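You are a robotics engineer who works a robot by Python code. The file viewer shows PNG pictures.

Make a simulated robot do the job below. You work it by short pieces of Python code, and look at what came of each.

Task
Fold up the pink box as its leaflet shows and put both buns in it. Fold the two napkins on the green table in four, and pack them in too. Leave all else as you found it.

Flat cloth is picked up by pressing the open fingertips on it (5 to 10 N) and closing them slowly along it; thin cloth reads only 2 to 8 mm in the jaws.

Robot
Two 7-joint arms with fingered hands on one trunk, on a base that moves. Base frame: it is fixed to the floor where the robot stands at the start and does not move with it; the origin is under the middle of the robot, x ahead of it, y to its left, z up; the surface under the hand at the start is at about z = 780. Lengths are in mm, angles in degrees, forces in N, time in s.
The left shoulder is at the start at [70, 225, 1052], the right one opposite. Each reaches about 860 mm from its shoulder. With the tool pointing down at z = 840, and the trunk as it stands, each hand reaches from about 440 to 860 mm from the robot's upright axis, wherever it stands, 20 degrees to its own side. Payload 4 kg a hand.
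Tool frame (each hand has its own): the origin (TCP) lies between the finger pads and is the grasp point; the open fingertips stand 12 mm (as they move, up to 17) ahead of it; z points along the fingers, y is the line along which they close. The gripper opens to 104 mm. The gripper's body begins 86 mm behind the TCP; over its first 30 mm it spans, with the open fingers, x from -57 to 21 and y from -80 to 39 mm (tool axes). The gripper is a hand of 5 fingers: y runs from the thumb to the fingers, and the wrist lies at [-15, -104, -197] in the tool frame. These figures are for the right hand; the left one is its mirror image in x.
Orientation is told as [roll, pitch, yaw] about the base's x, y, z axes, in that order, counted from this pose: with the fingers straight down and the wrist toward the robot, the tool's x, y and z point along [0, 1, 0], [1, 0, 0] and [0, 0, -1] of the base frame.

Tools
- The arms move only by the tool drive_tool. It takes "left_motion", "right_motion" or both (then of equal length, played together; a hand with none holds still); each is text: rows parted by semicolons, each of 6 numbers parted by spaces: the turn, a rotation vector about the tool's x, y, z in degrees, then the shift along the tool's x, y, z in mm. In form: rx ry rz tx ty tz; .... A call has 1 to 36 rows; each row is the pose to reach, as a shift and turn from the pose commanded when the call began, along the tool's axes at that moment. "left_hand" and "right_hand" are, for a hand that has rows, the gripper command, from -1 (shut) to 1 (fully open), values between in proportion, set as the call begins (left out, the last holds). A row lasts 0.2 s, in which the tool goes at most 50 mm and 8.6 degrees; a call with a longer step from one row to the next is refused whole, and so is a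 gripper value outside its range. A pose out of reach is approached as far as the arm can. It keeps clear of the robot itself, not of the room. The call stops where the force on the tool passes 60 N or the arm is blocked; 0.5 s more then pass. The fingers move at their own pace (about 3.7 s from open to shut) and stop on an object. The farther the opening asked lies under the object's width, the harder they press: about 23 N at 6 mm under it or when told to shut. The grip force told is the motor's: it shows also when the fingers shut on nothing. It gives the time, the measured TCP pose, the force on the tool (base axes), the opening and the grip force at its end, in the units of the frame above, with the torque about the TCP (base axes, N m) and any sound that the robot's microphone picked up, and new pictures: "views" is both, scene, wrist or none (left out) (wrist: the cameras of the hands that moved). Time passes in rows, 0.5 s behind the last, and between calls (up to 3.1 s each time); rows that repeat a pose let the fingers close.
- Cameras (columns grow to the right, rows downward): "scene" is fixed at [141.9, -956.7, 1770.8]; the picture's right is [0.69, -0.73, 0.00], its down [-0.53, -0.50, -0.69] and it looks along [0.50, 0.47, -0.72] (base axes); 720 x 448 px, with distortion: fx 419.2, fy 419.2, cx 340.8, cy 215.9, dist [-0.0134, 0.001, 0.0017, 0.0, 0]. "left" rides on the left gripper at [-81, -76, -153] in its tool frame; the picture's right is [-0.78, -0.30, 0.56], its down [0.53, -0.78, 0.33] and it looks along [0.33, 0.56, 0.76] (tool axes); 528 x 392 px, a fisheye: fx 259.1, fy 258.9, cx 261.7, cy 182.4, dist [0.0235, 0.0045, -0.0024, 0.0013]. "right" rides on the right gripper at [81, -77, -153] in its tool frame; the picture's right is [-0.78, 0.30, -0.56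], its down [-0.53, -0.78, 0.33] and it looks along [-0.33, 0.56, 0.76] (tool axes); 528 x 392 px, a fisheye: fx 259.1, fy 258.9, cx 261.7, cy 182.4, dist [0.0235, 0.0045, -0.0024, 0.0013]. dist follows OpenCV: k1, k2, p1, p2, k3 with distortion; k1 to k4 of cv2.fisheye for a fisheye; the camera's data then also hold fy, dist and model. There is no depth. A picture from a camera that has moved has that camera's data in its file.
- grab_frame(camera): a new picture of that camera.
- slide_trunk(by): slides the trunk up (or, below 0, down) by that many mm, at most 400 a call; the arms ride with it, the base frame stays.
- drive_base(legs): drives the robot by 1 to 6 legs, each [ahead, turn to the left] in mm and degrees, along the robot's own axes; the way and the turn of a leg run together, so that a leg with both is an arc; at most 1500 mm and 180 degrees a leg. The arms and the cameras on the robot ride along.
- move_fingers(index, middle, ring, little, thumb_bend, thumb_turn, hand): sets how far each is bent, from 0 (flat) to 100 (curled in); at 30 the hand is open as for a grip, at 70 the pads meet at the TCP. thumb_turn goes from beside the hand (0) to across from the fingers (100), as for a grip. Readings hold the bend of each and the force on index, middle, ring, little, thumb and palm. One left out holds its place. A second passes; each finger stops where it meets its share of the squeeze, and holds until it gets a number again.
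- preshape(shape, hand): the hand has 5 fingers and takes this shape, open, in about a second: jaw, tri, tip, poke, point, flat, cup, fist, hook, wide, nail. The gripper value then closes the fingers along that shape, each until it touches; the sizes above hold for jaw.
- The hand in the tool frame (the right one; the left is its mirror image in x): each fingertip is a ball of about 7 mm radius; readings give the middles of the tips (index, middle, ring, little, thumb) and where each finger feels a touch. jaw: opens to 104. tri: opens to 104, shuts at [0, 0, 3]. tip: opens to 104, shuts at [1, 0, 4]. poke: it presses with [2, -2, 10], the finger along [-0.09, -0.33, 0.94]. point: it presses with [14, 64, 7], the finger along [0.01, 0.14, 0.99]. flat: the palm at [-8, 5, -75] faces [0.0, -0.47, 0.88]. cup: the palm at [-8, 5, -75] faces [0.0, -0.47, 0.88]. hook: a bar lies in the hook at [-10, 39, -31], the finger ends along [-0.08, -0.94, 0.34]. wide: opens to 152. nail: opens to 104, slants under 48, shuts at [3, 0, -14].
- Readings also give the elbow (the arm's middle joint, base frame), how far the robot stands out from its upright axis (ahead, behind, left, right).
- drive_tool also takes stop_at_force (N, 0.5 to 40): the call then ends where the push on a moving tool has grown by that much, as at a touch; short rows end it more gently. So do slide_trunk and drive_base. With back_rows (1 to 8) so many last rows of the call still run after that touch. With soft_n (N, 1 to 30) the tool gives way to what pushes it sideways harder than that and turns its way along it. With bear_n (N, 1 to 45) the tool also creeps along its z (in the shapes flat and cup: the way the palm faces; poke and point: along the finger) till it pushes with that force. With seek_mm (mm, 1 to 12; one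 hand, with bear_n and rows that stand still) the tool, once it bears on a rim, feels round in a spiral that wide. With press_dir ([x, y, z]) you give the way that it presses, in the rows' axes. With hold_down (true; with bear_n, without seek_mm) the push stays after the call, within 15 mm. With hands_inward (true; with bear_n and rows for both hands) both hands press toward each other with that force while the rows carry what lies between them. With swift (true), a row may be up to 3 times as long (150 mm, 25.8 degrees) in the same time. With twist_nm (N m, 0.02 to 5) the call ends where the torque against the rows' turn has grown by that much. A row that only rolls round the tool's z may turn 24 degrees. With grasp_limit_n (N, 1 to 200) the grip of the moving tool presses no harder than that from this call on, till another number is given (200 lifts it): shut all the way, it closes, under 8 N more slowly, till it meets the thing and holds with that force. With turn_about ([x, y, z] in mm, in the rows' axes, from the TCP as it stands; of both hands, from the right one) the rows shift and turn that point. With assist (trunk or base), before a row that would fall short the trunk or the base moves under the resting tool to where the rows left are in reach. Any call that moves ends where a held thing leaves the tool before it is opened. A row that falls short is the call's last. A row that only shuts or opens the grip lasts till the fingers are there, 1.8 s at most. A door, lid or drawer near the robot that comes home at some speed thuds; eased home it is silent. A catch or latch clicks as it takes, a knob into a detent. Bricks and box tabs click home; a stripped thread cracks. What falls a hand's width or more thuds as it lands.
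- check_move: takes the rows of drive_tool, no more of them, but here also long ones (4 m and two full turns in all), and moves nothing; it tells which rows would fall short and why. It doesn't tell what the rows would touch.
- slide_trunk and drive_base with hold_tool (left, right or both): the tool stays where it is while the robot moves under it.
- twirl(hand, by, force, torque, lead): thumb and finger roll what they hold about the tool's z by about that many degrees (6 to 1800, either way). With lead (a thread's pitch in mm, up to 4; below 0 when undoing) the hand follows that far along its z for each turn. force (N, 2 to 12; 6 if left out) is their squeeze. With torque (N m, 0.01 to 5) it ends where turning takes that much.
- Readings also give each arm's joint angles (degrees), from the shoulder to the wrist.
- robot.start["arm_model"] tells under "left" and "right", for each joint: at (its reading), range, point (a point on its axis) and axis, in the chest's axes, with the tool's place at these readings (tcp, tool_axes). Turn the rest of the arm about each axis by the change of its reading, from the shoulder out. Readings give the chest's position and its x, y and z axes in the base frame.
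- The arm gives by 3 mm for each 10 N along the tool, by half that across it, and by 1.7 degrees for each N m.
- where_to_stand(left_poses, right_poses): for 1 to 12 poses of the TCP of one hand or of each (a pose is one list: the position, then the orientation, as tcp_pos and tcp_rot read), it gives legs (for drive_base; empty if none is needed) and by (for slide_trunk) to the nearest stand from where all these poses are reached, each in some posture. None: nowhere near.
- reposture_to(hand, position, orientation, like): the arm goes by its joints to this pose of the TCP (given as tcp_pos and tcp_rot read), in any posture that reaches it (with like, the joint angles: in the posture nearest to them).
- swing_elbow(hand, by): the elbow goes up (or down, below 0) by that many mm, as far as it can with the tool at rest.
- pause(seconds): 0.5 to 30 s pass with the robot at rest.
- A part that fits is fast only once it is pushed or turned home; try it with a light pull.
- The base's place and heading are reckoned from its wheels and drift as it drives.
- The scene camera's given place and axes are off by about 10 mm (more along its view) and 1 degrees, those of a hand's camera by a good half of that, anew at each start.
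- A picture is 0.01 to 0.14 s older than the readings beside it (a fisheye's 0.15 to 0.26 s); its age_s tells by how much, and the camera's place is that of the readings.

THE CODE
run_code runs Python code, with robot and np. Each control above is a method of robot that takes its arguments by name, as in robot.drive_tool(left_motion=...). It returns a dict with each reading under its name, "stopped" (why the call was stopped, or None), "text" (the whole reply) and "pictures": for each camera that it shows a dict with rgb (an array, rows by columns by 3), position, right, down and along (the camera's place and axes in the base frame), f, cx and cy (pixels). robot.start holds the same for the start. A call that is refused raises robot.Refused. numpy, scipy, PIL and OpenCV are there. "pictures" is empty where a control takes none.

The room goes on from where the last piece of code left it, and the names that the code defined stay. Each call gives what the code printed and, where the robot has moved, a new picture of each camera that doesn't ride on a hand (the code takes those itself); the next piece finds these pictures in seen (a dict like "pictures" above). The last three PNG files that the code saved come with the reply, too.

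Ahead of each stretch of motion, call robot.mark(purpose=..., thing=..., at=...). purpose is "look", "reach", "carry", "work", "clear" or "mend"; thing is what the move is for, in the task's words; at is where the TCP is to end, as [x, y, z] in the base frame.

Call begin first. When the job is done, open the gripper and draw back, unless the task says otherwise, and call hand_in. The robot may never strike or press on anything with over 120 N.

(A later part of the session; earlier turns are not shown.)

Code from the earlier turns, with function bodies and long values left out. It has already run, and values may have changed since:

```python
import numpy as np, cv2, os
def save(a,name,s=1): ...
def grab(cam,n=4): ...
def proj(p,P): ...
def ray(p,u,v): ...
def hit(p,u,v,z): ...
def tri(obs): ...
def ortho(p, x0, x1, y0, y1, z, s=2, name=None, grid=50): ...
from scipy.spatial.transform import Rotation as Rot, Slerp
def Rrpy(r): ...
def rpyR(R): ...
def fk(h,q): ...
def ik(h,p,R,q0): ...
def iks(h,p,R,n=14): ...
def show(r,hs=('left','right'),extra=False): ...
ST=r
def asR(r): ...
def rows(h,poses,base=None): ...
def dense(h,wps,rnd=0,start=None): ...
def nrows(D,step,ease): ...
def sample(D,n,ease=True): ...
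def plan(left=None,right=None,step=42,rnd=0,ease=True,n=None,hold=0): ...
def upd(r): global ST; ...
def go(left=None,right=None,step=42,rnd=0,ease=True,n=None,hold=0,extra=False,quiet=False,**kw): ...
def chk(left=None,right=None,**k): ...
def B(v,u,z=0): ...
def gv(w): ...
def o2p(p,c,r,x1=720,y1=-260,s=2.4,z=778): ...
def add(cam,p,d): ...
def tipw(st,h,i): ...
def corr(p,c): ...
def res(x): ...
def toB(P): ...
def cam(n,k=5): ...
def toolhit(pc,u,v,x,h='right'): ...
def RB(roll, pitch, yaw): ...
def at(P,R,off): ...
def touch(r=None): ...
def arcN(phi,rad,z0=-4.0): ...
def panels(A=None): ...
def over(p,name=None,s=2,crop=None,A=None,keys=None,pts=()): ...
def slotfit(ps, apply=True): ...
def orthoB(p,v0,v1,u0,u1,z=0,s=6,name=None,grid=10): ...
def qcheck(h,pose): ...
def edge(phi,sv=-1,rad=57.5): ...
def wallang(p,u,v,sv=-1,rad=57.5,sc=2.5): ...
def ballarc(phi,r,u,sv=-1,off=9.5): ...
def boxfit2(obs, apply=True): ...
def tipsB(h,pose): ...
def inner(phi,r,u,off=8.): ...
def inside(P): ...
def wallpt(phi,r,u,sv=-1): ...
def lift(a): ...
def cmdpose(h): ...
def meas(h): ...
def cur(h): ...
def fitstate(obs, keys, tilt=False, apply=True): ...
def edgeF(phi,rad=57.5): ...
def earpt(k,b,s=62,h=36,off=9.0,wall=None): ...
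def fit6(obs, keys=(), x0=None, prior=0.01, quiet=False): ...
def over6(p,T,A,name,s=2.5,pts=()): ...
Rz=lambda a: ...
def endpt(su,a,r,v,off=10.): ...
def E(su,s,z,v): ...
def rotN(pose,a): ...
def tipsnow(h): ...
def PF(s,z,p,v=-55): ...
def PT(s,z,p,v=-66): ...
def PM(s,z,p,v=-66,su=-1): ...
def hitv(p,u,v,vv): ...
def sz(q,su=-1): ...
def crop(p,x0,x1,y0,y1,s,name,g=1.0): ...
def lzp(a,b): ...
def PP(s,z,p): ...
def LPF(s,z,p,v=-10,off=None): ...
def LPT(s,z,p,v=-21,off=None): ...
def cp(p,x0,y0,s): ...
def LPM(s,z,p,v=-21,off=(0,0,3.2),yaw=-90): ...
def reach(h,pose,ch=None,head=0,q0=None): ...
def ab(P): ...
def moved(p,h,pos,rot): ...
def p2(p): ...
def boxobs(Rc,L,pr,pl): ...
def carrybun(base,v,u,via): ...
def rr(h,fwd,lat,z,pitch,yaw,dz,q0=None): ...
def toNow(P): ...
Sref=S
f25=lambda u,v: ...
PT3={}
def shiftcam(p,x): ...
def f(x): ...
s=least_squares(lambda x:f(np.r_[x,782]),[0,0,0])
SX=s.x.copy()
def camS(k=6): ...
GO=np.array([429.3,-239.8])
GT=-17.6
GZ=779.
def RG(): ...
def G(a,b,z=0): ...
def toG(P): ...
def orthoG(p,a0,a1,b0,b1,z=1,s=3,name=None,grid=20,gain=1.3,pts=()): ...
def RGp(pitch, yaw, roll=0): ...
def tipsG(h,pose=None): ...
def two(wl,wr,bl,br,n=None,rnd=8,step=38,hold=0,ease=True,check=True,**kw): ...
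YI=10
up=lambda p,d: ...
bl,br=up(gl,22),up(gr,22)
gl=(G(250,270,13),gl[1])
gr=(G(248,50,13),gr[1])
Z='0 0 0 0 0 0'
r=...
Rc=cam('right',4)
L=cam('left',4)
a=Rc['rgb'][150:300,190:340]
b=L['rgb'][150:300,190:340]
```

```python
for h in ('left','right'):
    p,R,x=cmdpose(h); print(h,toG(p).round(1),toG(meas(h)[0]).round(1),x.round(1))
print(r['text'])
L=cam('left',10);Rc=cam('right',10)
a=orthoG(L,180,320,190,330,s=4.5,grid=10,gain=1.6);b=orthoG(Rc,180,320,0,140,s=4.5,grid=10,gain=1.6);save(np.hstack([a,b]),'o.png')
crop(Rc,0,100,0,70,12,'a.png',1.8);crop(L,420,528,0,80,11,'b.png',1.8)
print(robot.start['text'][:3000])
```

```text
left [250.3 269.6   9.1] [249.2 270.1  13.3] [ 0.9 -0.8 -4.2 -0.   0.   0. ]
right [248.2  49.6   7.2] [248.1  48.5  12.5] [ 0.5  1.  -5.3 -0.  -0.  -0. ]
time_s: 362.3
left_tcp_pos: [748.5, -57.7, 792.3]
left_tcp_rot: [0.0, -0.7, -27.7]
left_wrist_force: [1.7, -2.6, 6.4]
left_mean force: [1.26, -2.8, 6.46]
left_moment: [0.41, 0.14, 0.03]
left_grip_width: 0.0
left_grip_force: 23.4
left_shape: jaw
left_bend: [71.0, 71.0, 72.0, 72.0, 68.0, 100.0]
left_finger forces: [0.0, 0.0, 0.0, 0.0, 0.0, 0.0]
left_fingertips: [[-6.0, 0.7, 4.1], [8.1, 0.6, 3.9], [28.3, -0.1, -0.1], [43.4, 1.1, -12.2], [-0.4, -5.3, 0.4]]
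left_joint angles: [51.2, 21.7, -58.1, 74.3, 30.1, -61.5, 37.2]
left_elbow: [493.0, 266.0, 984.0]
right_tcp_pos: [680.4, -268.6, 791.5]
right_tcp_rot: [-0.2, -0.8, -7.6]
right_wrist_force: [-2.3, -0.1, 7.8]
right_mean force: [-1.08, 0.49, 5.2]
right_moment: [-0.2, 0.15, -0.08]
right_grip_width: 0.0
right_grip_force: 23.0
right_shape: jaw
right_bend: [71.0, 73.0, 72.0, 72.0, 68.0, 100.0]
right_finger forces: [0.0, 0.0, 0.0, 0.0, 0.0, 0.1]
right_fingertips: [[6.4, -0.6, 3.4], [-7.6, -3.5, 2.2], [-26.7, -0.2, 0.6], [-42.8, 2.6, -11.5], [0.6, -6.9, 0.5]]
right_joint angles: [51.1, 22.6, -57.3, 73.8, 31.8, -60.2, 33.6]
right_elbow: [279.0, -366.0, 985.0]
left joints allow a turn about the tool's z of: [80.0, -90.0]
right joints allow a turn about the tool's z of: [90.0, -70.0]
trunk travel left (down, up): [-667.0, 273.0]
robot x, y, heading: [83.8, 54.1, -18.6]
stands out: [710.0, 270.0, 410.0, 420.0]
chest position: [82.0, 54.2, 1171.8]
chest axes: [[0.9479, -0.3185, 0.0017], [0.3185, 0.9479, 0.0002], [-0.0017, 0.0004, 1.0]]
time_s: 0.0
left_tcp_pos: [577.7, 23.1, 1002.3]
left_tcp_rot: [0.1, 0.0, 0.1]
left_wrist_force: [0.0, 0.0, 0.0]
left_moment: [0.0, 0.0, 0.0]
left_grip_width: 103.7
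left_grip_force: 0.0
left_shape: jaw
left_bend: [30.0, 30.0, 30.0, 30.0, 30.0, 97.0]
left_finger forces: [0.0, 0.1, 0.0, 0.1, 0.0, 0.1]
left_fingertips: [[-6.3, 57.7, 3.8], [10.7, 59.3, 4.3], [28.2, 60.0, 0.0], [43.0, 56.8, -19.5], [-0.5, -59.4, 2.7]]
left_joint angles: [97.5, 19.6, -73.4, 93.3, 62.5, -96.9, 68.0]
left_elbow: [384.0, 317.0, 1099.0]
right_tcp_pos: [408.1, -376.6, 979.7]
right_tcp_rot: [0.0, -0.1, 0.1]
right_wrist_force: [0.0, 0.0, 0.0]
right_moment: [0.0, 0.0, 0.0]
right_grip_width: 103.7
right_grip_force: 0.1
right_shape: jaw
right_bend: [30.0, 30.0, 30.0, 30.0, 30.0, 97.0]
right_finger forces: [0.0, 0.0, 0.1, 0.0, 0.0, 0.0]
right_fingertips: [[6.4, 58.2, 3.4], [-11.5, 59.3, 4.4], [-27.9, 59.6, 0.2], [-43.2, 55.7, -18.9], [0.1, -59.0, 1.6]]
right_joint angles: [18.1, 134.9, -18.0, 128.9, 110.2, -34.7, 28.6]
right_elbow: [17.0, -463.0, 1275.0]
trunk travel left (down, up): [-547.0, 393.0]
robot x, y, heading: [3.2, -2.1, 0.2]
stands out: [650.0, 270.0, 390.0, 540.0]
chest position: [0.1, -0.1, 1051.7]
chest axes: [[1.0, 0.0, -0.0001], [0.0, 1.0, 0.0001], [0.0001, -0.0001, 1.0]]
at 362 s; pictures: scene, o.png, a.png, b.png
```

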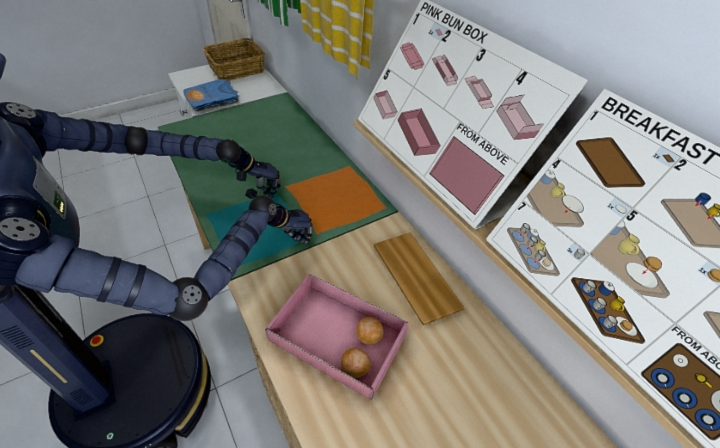

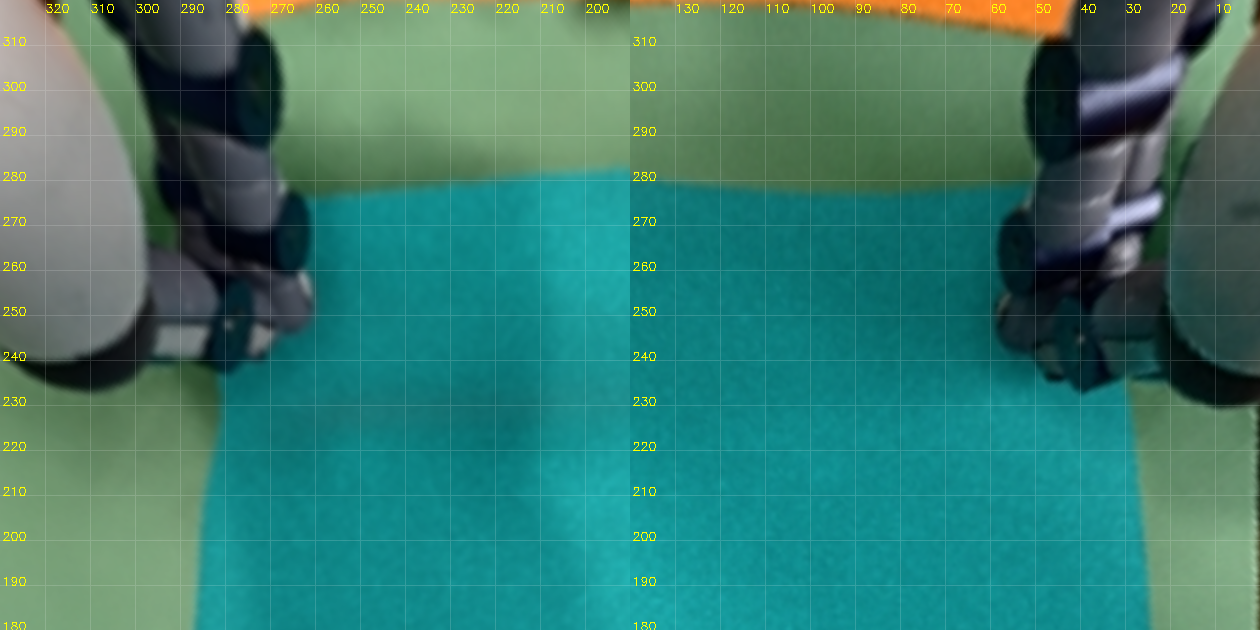

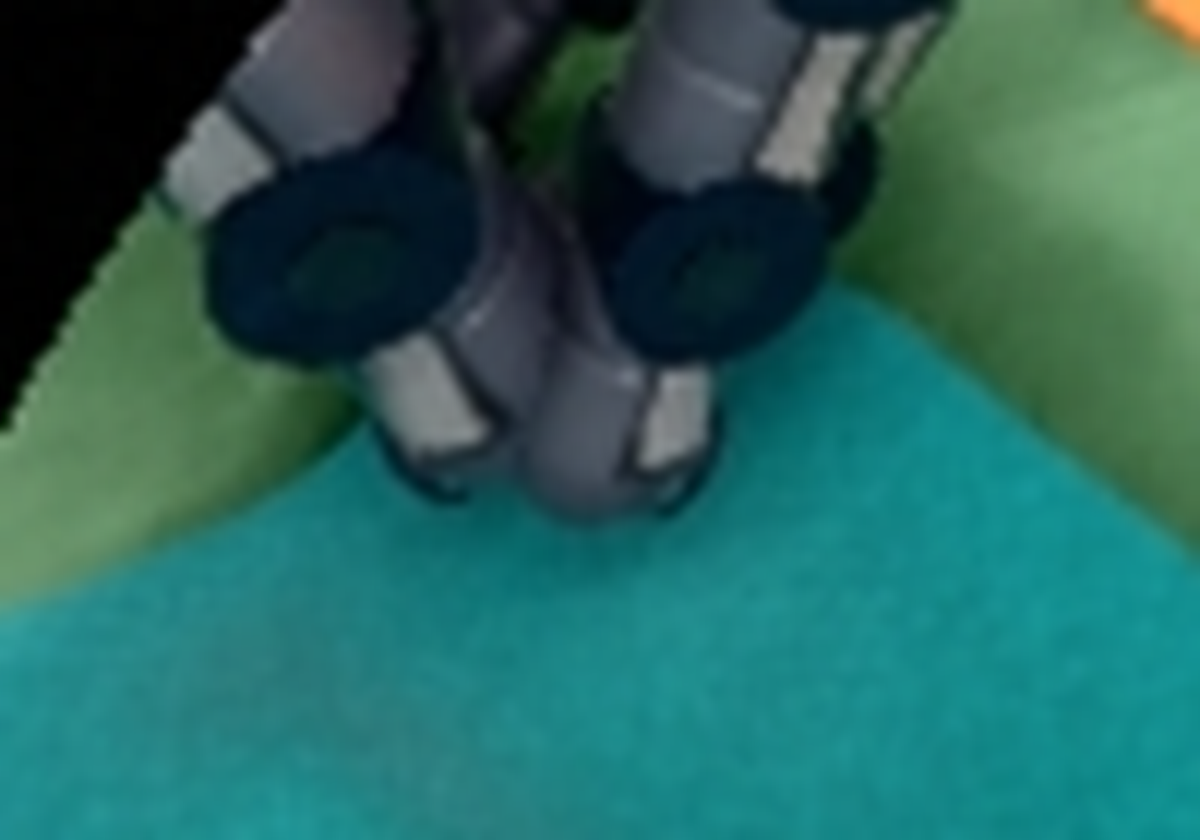

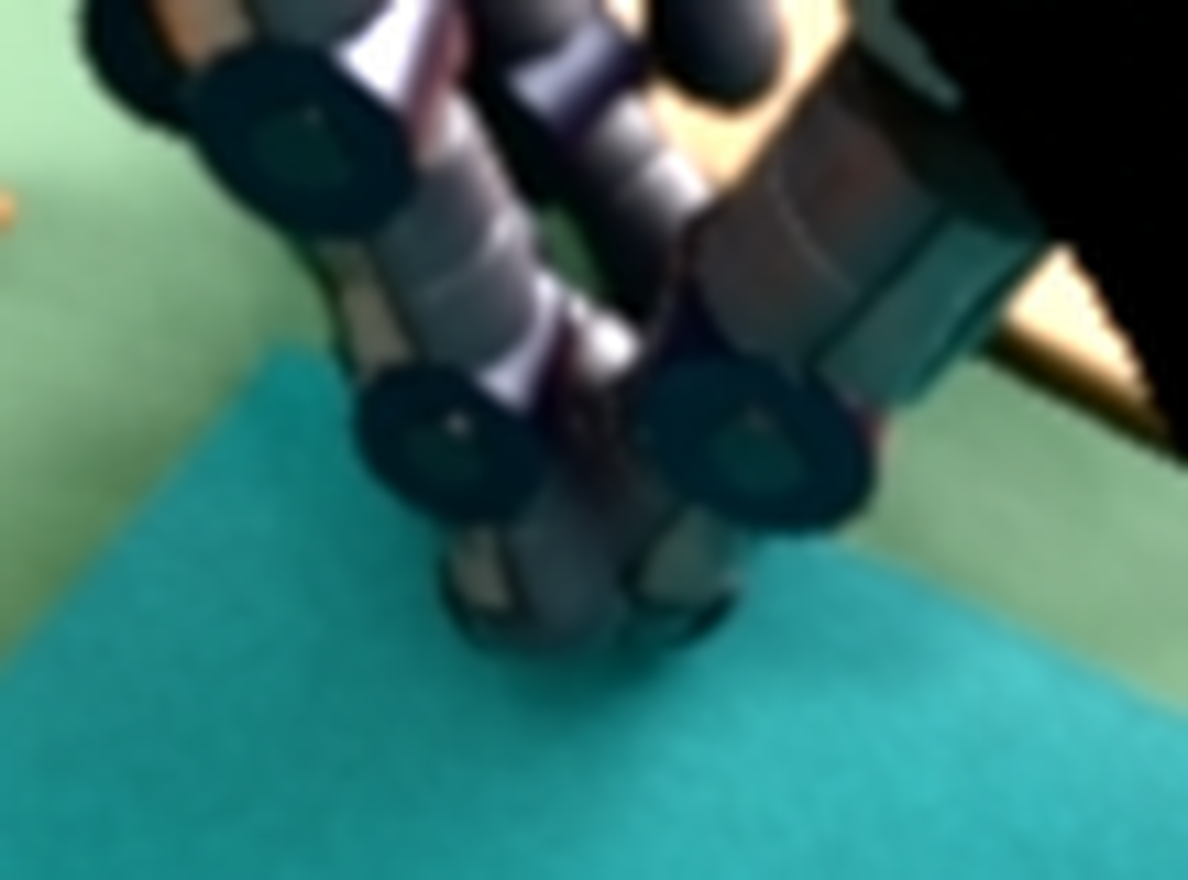

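```python
bl,br=cur('left'),cur('right')
hl=(G(250,270,28),gl[1]);hr=(G(248,50,28),gr[1])
robot.mark(purpose='mend',thing='teal napkin: far corners',at=[float(x) for x in hr[0]])
r=two([hl],[hr],bl,br,n=3,rnd=0)
L=cam('left',6);Rc=cam('right',6)
a=orthoG(L,180,320,190,330,s=4.5,grid=10,gain=1.6);b=orthoG(Rc,180,320,0,140,s=4.5,grid=10,gain=1.6);save(np.hstack([a,b]),'o.png')
crop(Rc,0,100,0,70,12,'a.png',1.8);crop(L,420,528,0,80,11,'b.png',1.8)
```

```text
t 364.1 stopped: None
  left [748.8, -57.2, 806.5] [-0.1, -0.5, -27.7] F [-0.5, -2.3, 1.2] w 0.0 gf 23.2 ff [0.0, 0.1, 0.0, 0.1, 0.1, 0.1]
    tips [[-6.0, 0.7, 4.1], [10.6, -0.8, 2.6], [28.3, -0.1, -0.1], [43.4, 1.1, -12.2], [0.6, -3.7, 0.8]] bend [71.0, 72.0, 72.0, 72.0, 69.0, 100.0] q [52.1, 22.2, -57.5, 76.2, 30.9, -63.8, 37.1] elb [496.0, 268.0, 989.0]
  right [681.4, -265.8, 807.3] [0.4, 0.9, -7.1] F [-1.4, -0.8, -2.7] w 1.4 gf 22.6 ff [0.0, 0.0, 0.0, 0.0, 0.1, 0.0]
    tips [[7.2, 3.6, 3.7], [-12.3, 2.8, 4.1], [-26.4, 3.6, -0.4], [-43.2, 5.5, -11.4], [-0.9, -8.1, 1.0]] bend [70.0, 71.0, 71.0, 71.0, 66.0, 100.0] q [52.7, 22.5, -56.6, 74.3, 34.6, -63.2, 32.1] elb [284.0, -368.0, 992.0]
  > left joints allow a turn about the tool's z of: [80.0, -90.0]
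  > right joints allow a turn about the tool's z of: [90.0, -70.0]
at 364 s; pictures: scene, o.png, a.png, b.png
```

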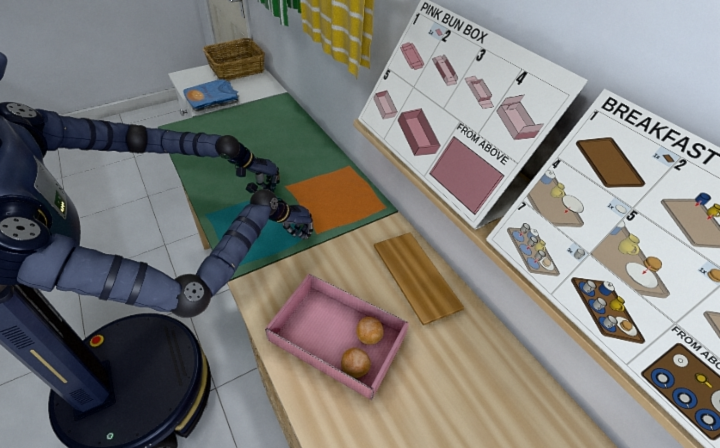

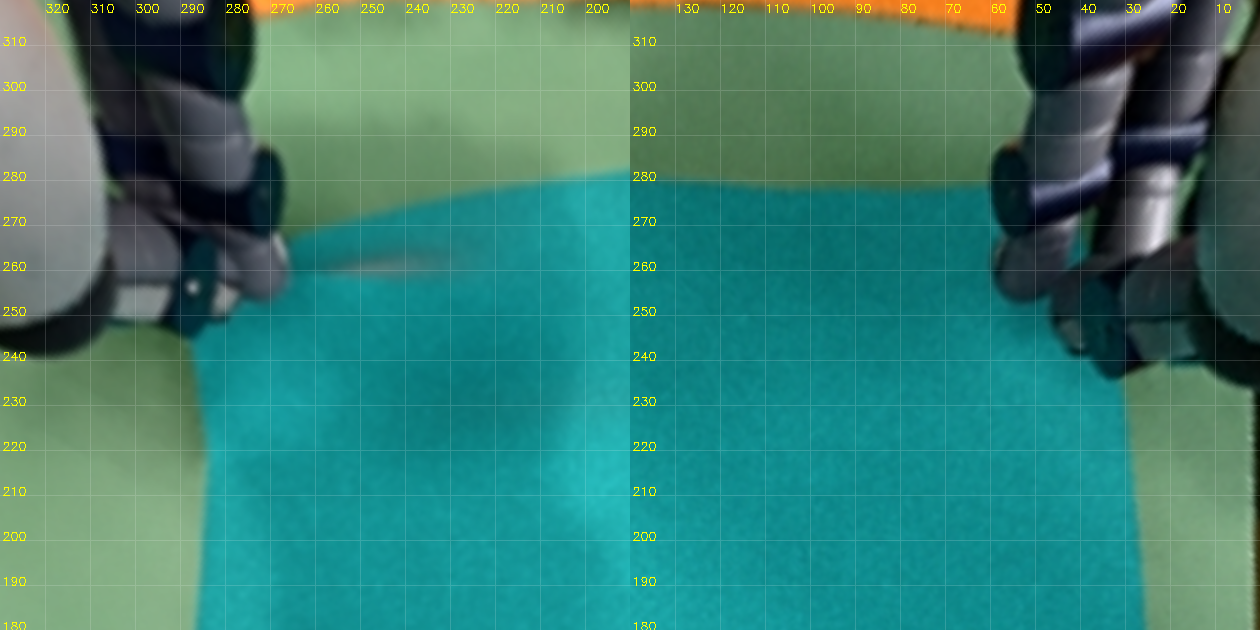

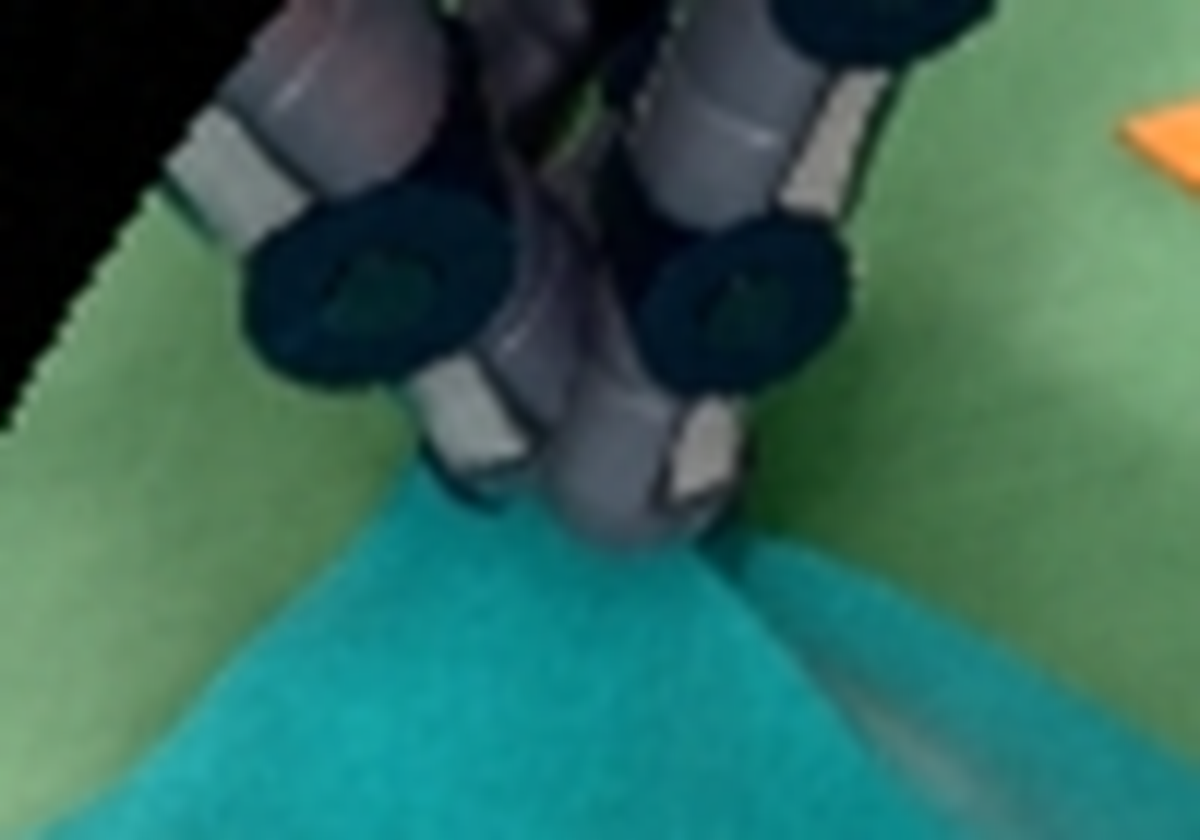

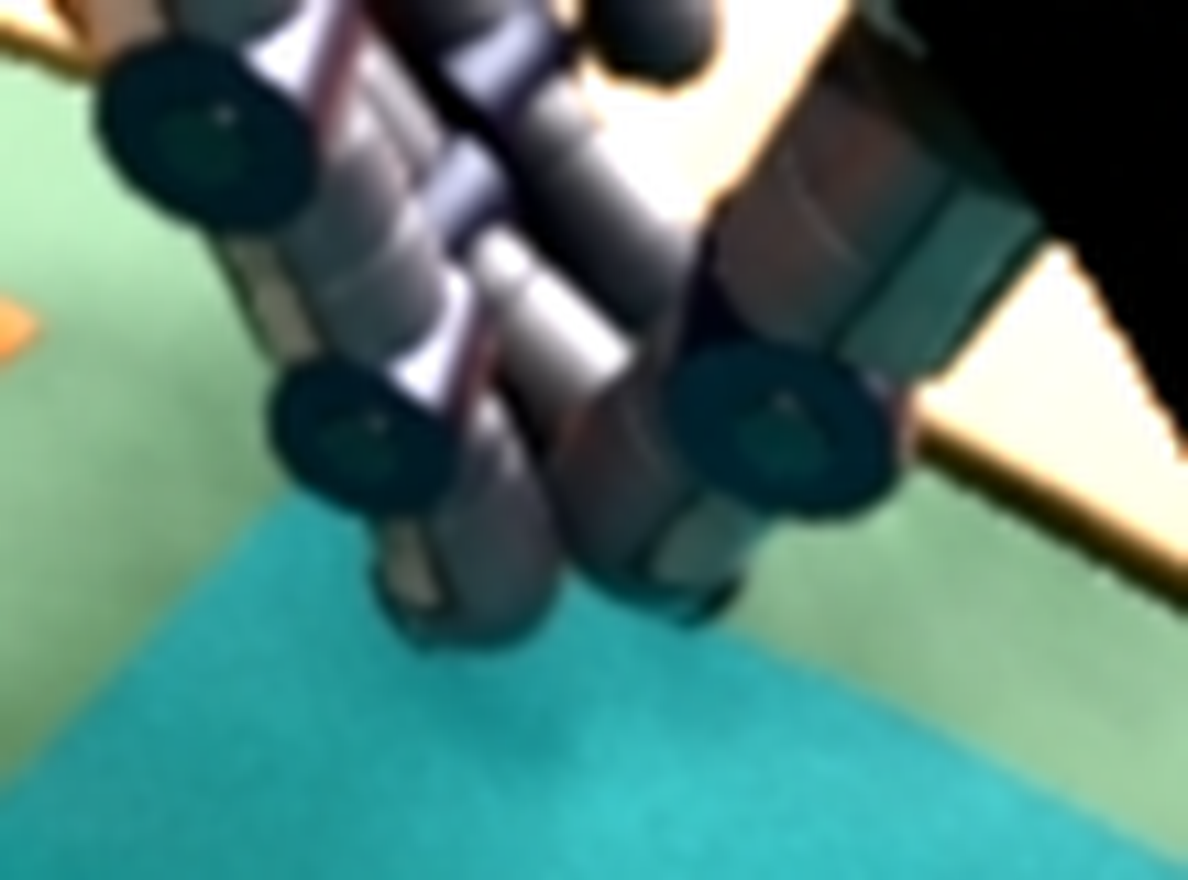

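```python
robot.mark(purpose='mend',thing='teal napkin: far right corner',at=[float(x) for x in G(245,51,13)])
g2=(G(244,51,13),RGp(-.5,YI))
ps=[(G(246,50.5,27),g2[1])]*4+[(G(245,51,24),g2[1]),(G(244,51,21),g2[1]),(G(244,51,18),g2[1]),(G(244,51,16),g2[1]),(G(244,51,14),g2[1])]
r=upd(robot.drive_tool(right_motion=rows('right',ps,base=hr),right_hand=gv(44))); show(r,['right'],extra=True)
r=upd(robot.drive_tool(right_motion=';'.join([Z]*4),bear_n=9)); show(r,['right']); touch(); print(tipsG('right').tolist())
r=upd(robot.drive_tool(right_motion=';'.join([Z]*8),bear_n=9,right_hand=-1,grasp_limit_n=7)); show(r,['right'],extra=True); touch(); print(tipsG('right').tolist())
L=cam('left',4);Rc=cam('right',4)
save(orthoG(Rc,180,320,0,140,s=6,grid=10,gain=1.6),'o.png');crop(L,420,528,0,80,11,'b.png',1.8)
```

```text
t 366.3 stopped: None
  right [677.7, -263.6, 793.9] [0.4, 0.8, -7.1] F [0.1, -0.1, 1.0] w 43.9 gf 0.1 ff [0.0, 0.0, 0.0, 0.1, 0.0, 0.1]
    tips [[5.8, 28.6, 3.5], [-11.5, 30.1, 4.1], [-26.6, 30.1, -0.3], [-43.0, 31.6, -12.1], [0.6, -29.7, 2.6]] bend [53.0, 53.0, 53.0, 53.0, 53.0, 100.0] q [51.3, 22.4, -56.8, 74.2, 33.5, -61.9, 32.6] elb [280.0, -366.0, 986.0]
  > right joints allow a turn about the tool's z of: [90.0, -80.0]
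t 367.3 stopped: None
  right [678.2, -263.9, 792.9] [0.4, 0.2, -7.1] F [1.3, -0.2, 8.9] w 44.2 gf 0.1 ff [0.0, 0.0, 0.0, 0.1, 0.1, 0.0]
  > right joints allow a turn about the tool's z of: [90.0, -70.0]
[]
[[271.6, 63.2, 10.3], [275.0, 46.8, 9.9], [279.0, 31.6, 13.9], [283.5, 15.7, 25.6], [215.2, 47.5, 11.4]]
t 371.3 stopped: None
  right [680.5, -263.7, 792.7] [0.5, -0.2, -7.1] F [2.8, -0.4, 8.7] w 23.1 gf 7.0 ff [0.0, 0.1, 0.0, 0.0, 0.0, 0.0]
    tips [[6.1, 24.6, 4.5], [-11.0, 23.7, 3.3], [-26.7, 20.4, 1.7], [-42.9, 22.8, -11.6], [1.1, -1.1, -0.4]] bend [56.0, 57.0, 60.0, 60.0, 76.0, 100.0] q [51.0, 22.3, -56.7, 73.9, 32.7, -60.7, 32.8] elb [280.0, -365.0, 984.0]
  > right joints allow a turn about the tool's z of: [90.0, -70.0]
[]
[[269.8, 63.7, 9.3], [272.0, 46.7, 10.4], [271.6, 30.7, 11.8], [276.9, 15.0, 25.0], [245.4, 54.1, 14.1]]
at 371 s; pictures: scene, o.png, b.png
```

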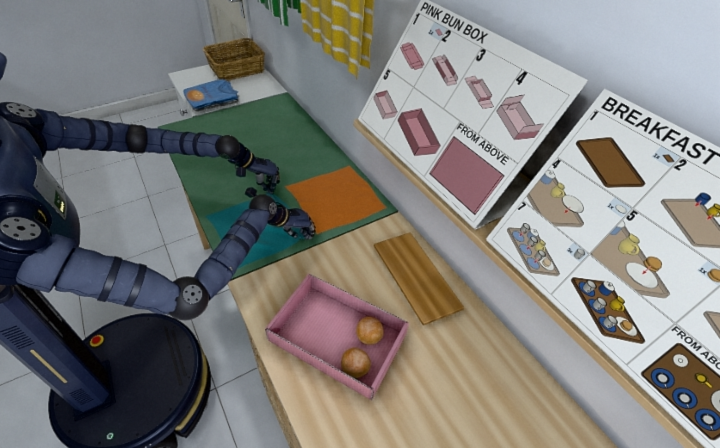

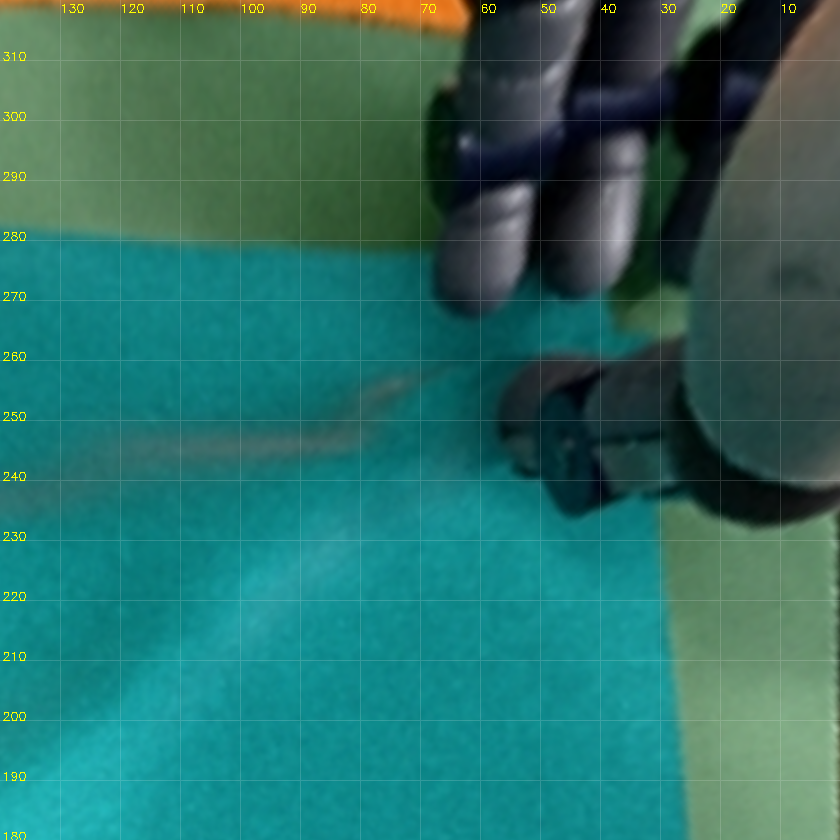

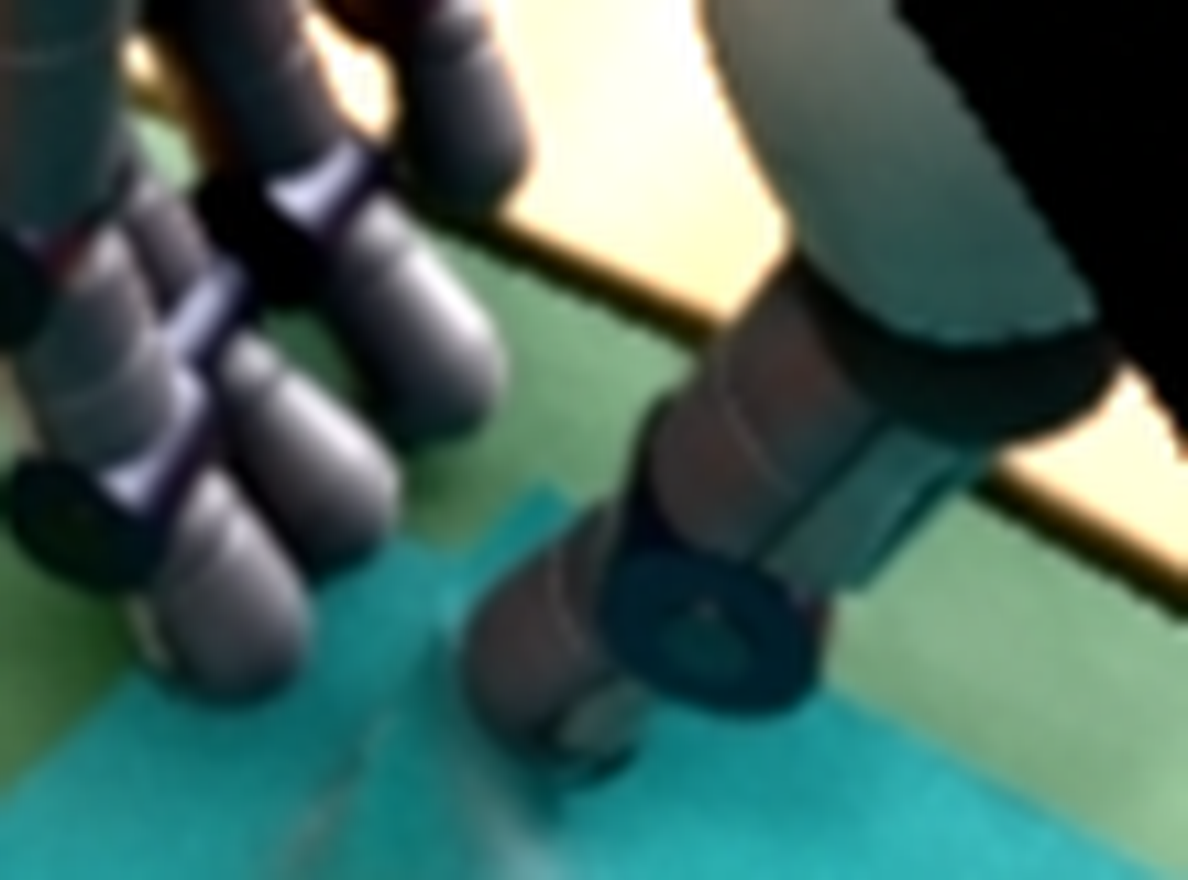

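```python
r=upd(robot.drive_tool(right_motion=';'.join([Z]*5),bear_n=7,right_hand=-1,grasp_limit_n=200)); show(r,['right'],extra=True); touch(); print(tipsG('right').tolist())
L=cam('left',4);Rc=cam('right',4)
save(orthoG(Rc,180,320,0,140,s=6,grid=10,gain=1.6),'o.png');crop(L,420,528,0,80,11,'b.png',1.8)
```

```text
t 372.8 stopped: None
  right [680.1, -264.0, 792.3] [0.5, 0.1, -7.2] F [2.6, -1.1, 8.0] w 14.3 gf 23.3 ff [0.0, 0.0, 0.0, 0.0, 0.0, 0.0]
    tips [[6.5, 18.4, 2.5], [-10.7, 15.1, 1.3], [-27.4, 16.9, 1.1], [-42.7, 18.7, -11.8], [1.3, 12.7, -5.8]] bend [62.0, 65.0, 62.0, 63.0, 80.0, 100.0] q [51.0, 22.3, -56.7, 73.8, 32.9, -60.9, 32.8] elb [280.0, -365.0, 984.0]
  > right joints allow a turn about the tool's z of: [90.0, -70.0]
[]
[[263.3, 62.5, 10.8], [263.2, 45.0, 11.9], [267.9, 28.9, 11.9], [272.5, 14.0, 24.7], [258.7, 56.3, 19.1]]
at 373 s; pictures: scene, o.png, b.png
```

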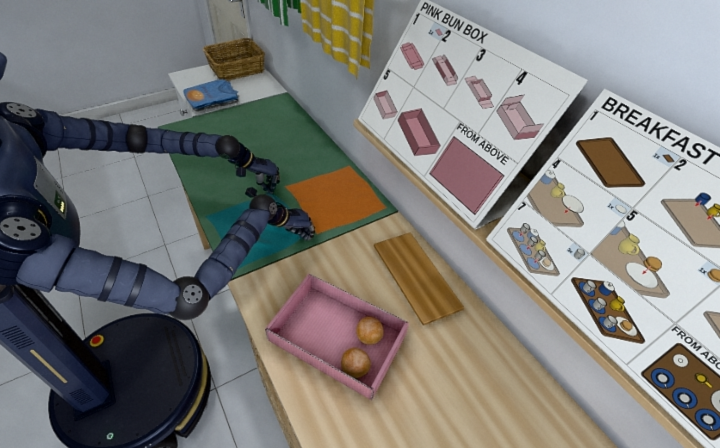

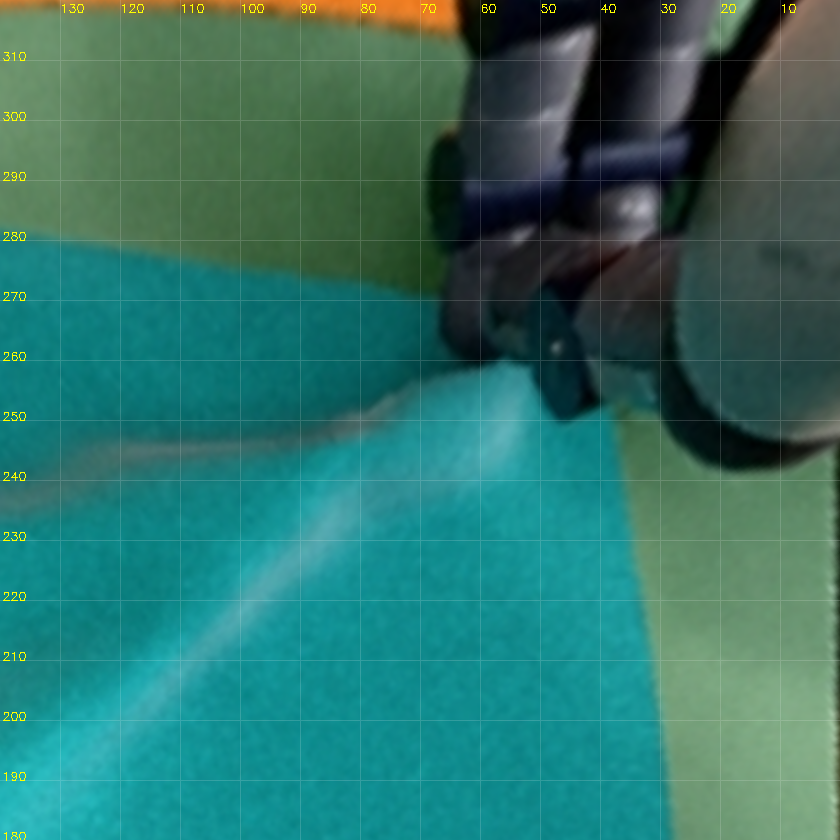

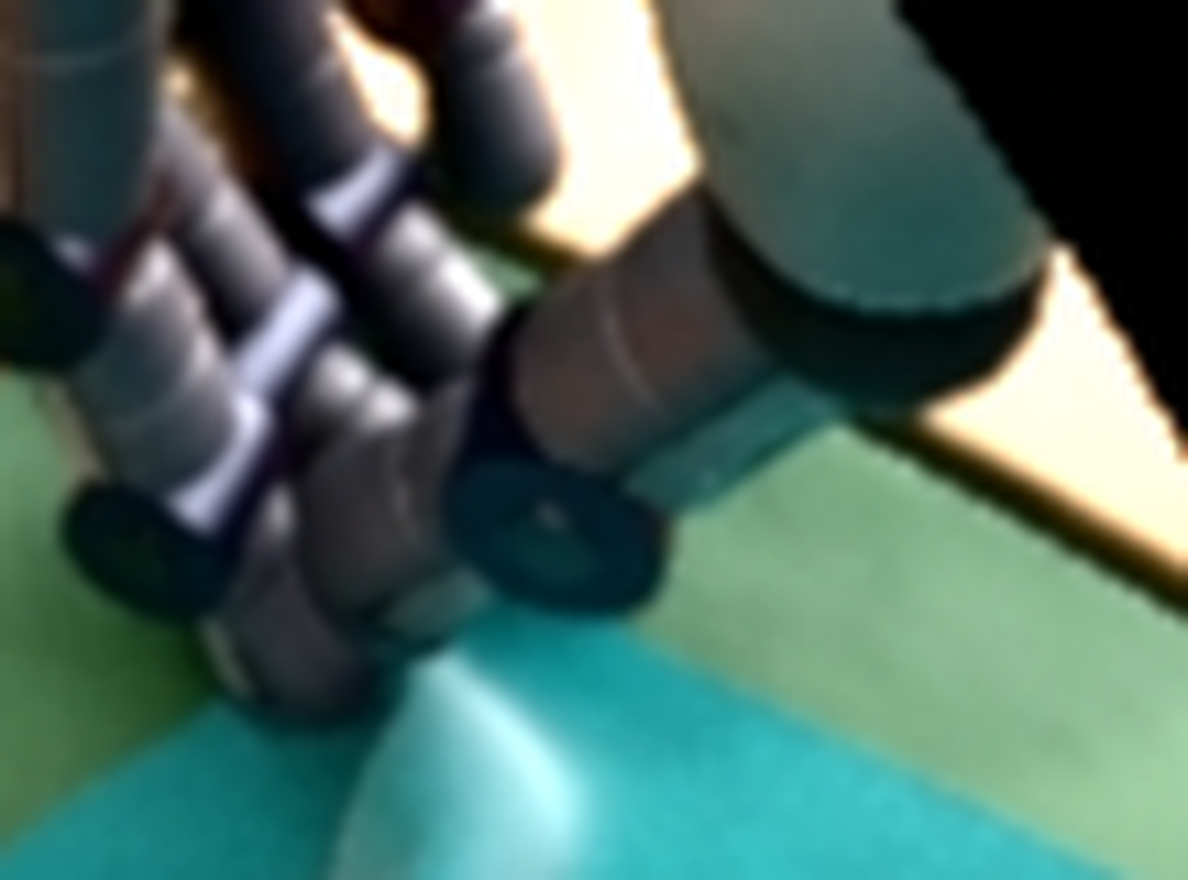

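```python
NO={'left':np.array([2,-2,8.]),'right':np.array([-2,12,5.])}
def nip(h,pose=None): pose=pose or meas(h); return toG(pose[0]+pose[1]@NO[h]).round(1)
def NP(h,a,b,z,pitch,yaw=None): return at(G(a,b,z),RGp(pitch,(YI if h=='right' else -YI) if yaw is None else yaw),NO[h])
print(nip('left'),nip('right'))
bl,br=hl,cur('right')
wl=[NP('left',243,272,42,-2),NP('left',226,272.5,66,-6)];wr=[NP('right',250,53,32,-2),NP('right',228,54,66,-6)]
robot.mark(purpose='work',thing='teal napkin: first fold',at=[float(x) for x in NP('right',43,58,20,-40)[0]])
r=two(wl,wr,bl,br,n=6,rnd=4)
L=cam('left',3);Rc=cam('right',3);S=camS(4)
save(Rc['rgb'],'r.png',2); save(L['rgb'],'l.png',2);crop(S,190,350,150,290,7,'s.png',1.3)
```

```text
[248.  273.   19.8] [258.5  53.    8.3]
t 374.1 stopped: stopped in row 5 (right hand): the held thing left the tool; the commanded pose is now the measured one
  left [734.8, -52.9, 841.1] [0.9, -3.6, -27.4] F [1.7, -2.4, -0.6] w 0.0 gf 22.6 ff [0.1, 0.0, 0.0, 0.0, 0.0, 0.0]
    tips [[-6.0, 0.7, 4.1], [10.6, -0.8, 2.6], [28.3, -0.1, -0.1], [43.4, 1.1, -12.2], [0.6, -3.7, 0.8]] bend [71.0, 72.0, 72.0, 72.0, 69.0, 100.0] q [51.7, 25.1, -56.6, 85.7, 27.9, -68.5, 40.9] elb [495.0, 285.0, 991.0]
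  right [661.2, -256.2, 832.1] [-0.1, -3.4, -8.6] F [2.0, 0.4, -1.9] w 2.0 gf 0.1 ff [0.0, 0.1, 0.0, 0.1, 0.1, 0.0]
    tips [[5.8, 14.4, 4.0], [-11.4, 13.1, 4.7], [-27.4, 8.4, 0.6], [-42.7, 10.9, -11.8], [0.3, 0.7, 2.5]] bend [64.0, 66.0, 69.0, 69.0, 70.0, 100.0] q [49.7, 26.0, -55.4, 86.3, 28.5, -66.9, 39.1] elb [264.0, -381.0, 984.0]
  > left joints allow a turn about the tool's z of: [100.0, -110.0]
  > right joints allow a turn about the tool's z of: [120.0, -100.0]
  > stopped in row 5 (right hand): the held thing left the tool; the commanded pose is now the measured one
at 374 s; pictures: scene, r.png, l.png, s.png
```

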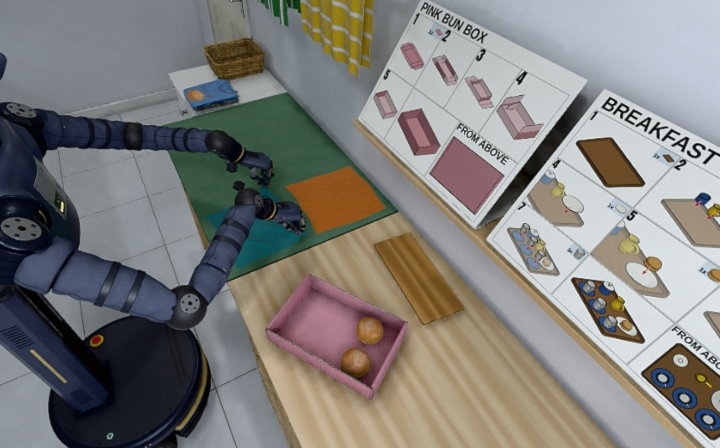

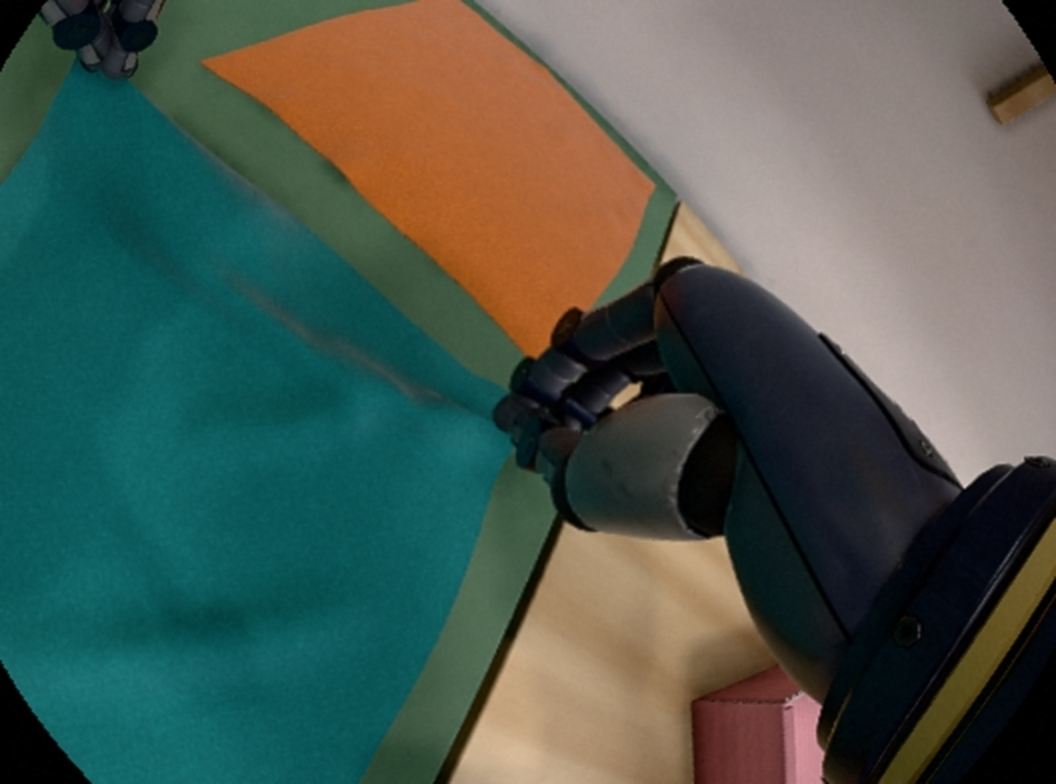

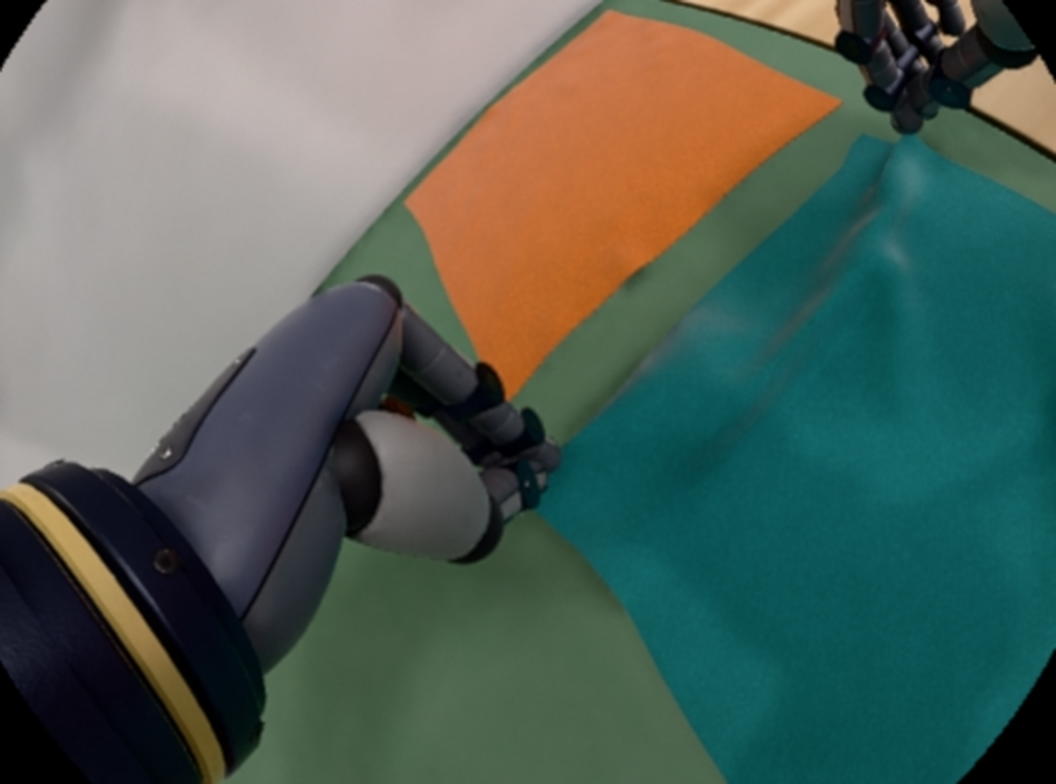

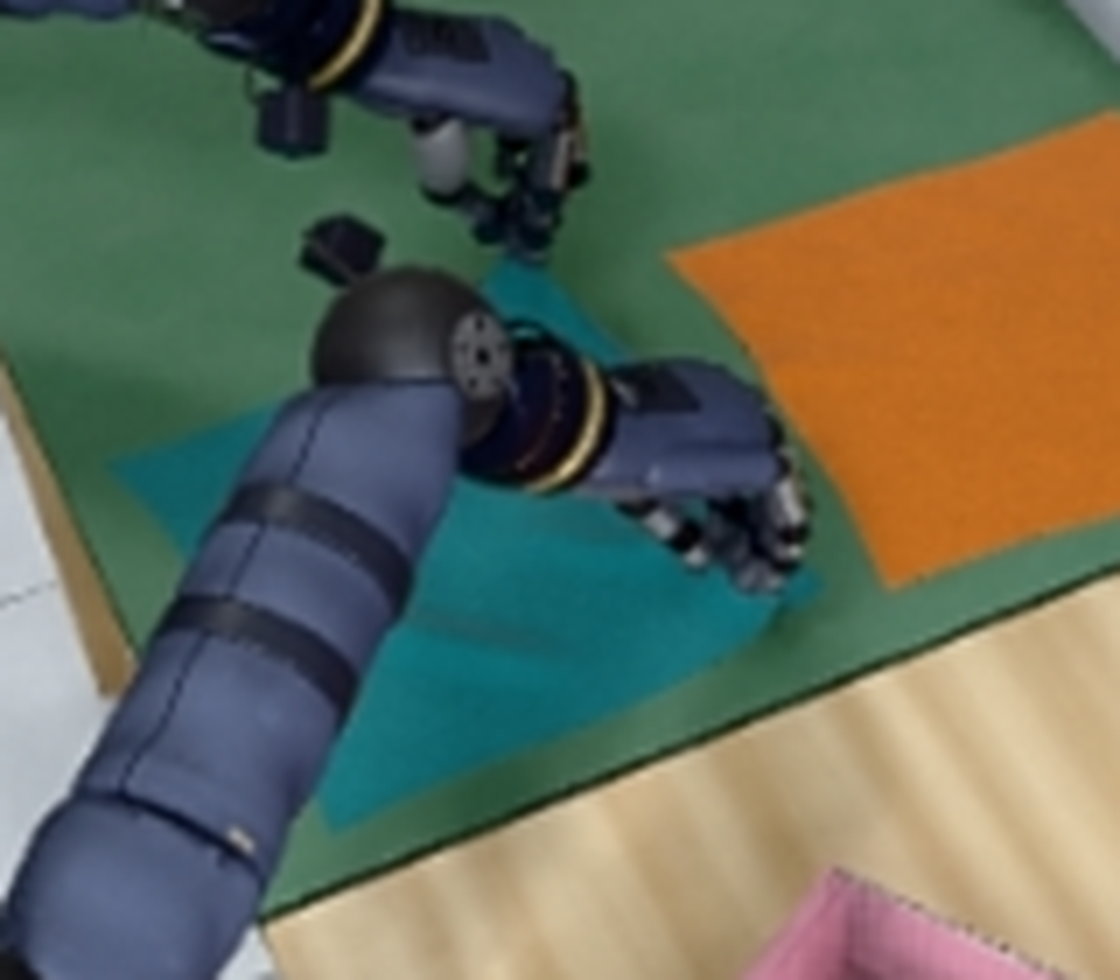

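```python
L=cam('left',10);Rc=cam('right',10);S=camS(10)
crop(L,380,500,30,150,9,'a.png',1.6);crop(Rc,170,300,150,280,8,'b.png',1.7);crop(S,260,320,215,265,18,'s.png',1.5)
r=upd(robot.pause(seconds=0.5)); show(r,extra=True)
```

```text
t 374.6 stopped: None
  left [735.0, -52.8, 840.8] [0.9, -3.5, -27.4] F [1.6, -1.7, -0.1] w 0.0 gf 23.4 ff [0.0, 0.0, 0.0, 0.1, 0.1, 0.0]
    tips [[-6.0, 0.7, 4.1], [10.6, -0.8, 2.6], [28.3, -0.1, -0.1], [43.4, 1.1, -12.2], [0.6, -3.7, 0.8]] bend [71.0, 72.0, 72.0, 72.0, 69.0, 100.0] q [51.7, 25.1, -56.6, 85.7, 28.0, -68.5, 40.8] elb [495.0, 285.0, 991.0]
  right [661.3, -256.2, 832.0] [0.0, -3.4, -8.6] F [-1.4, 0.2, -3.1] w 0.0 gf 15.6 ff [0.1, 0.1, 0.0, 0.0, 0.0, 0.0]
    tips [[6.0, 7.2, 4.5], [-10.6, 5.3, 4.0], [-26.5, 4.6, 0.4], [-43.3, 5.0, -11.9], [-0.1, -3.9, 2.3]] bend [68.0, 70.0, 71.0, 71.0, 70.0, 100.0] q [49.7, 26.0, -55.3, 86.3, 28.6, -66.9, 39.1] elb [264.0, -381.0, 984.0]
at 375 s; pictures: scene, a.png, b.png, s.png
```

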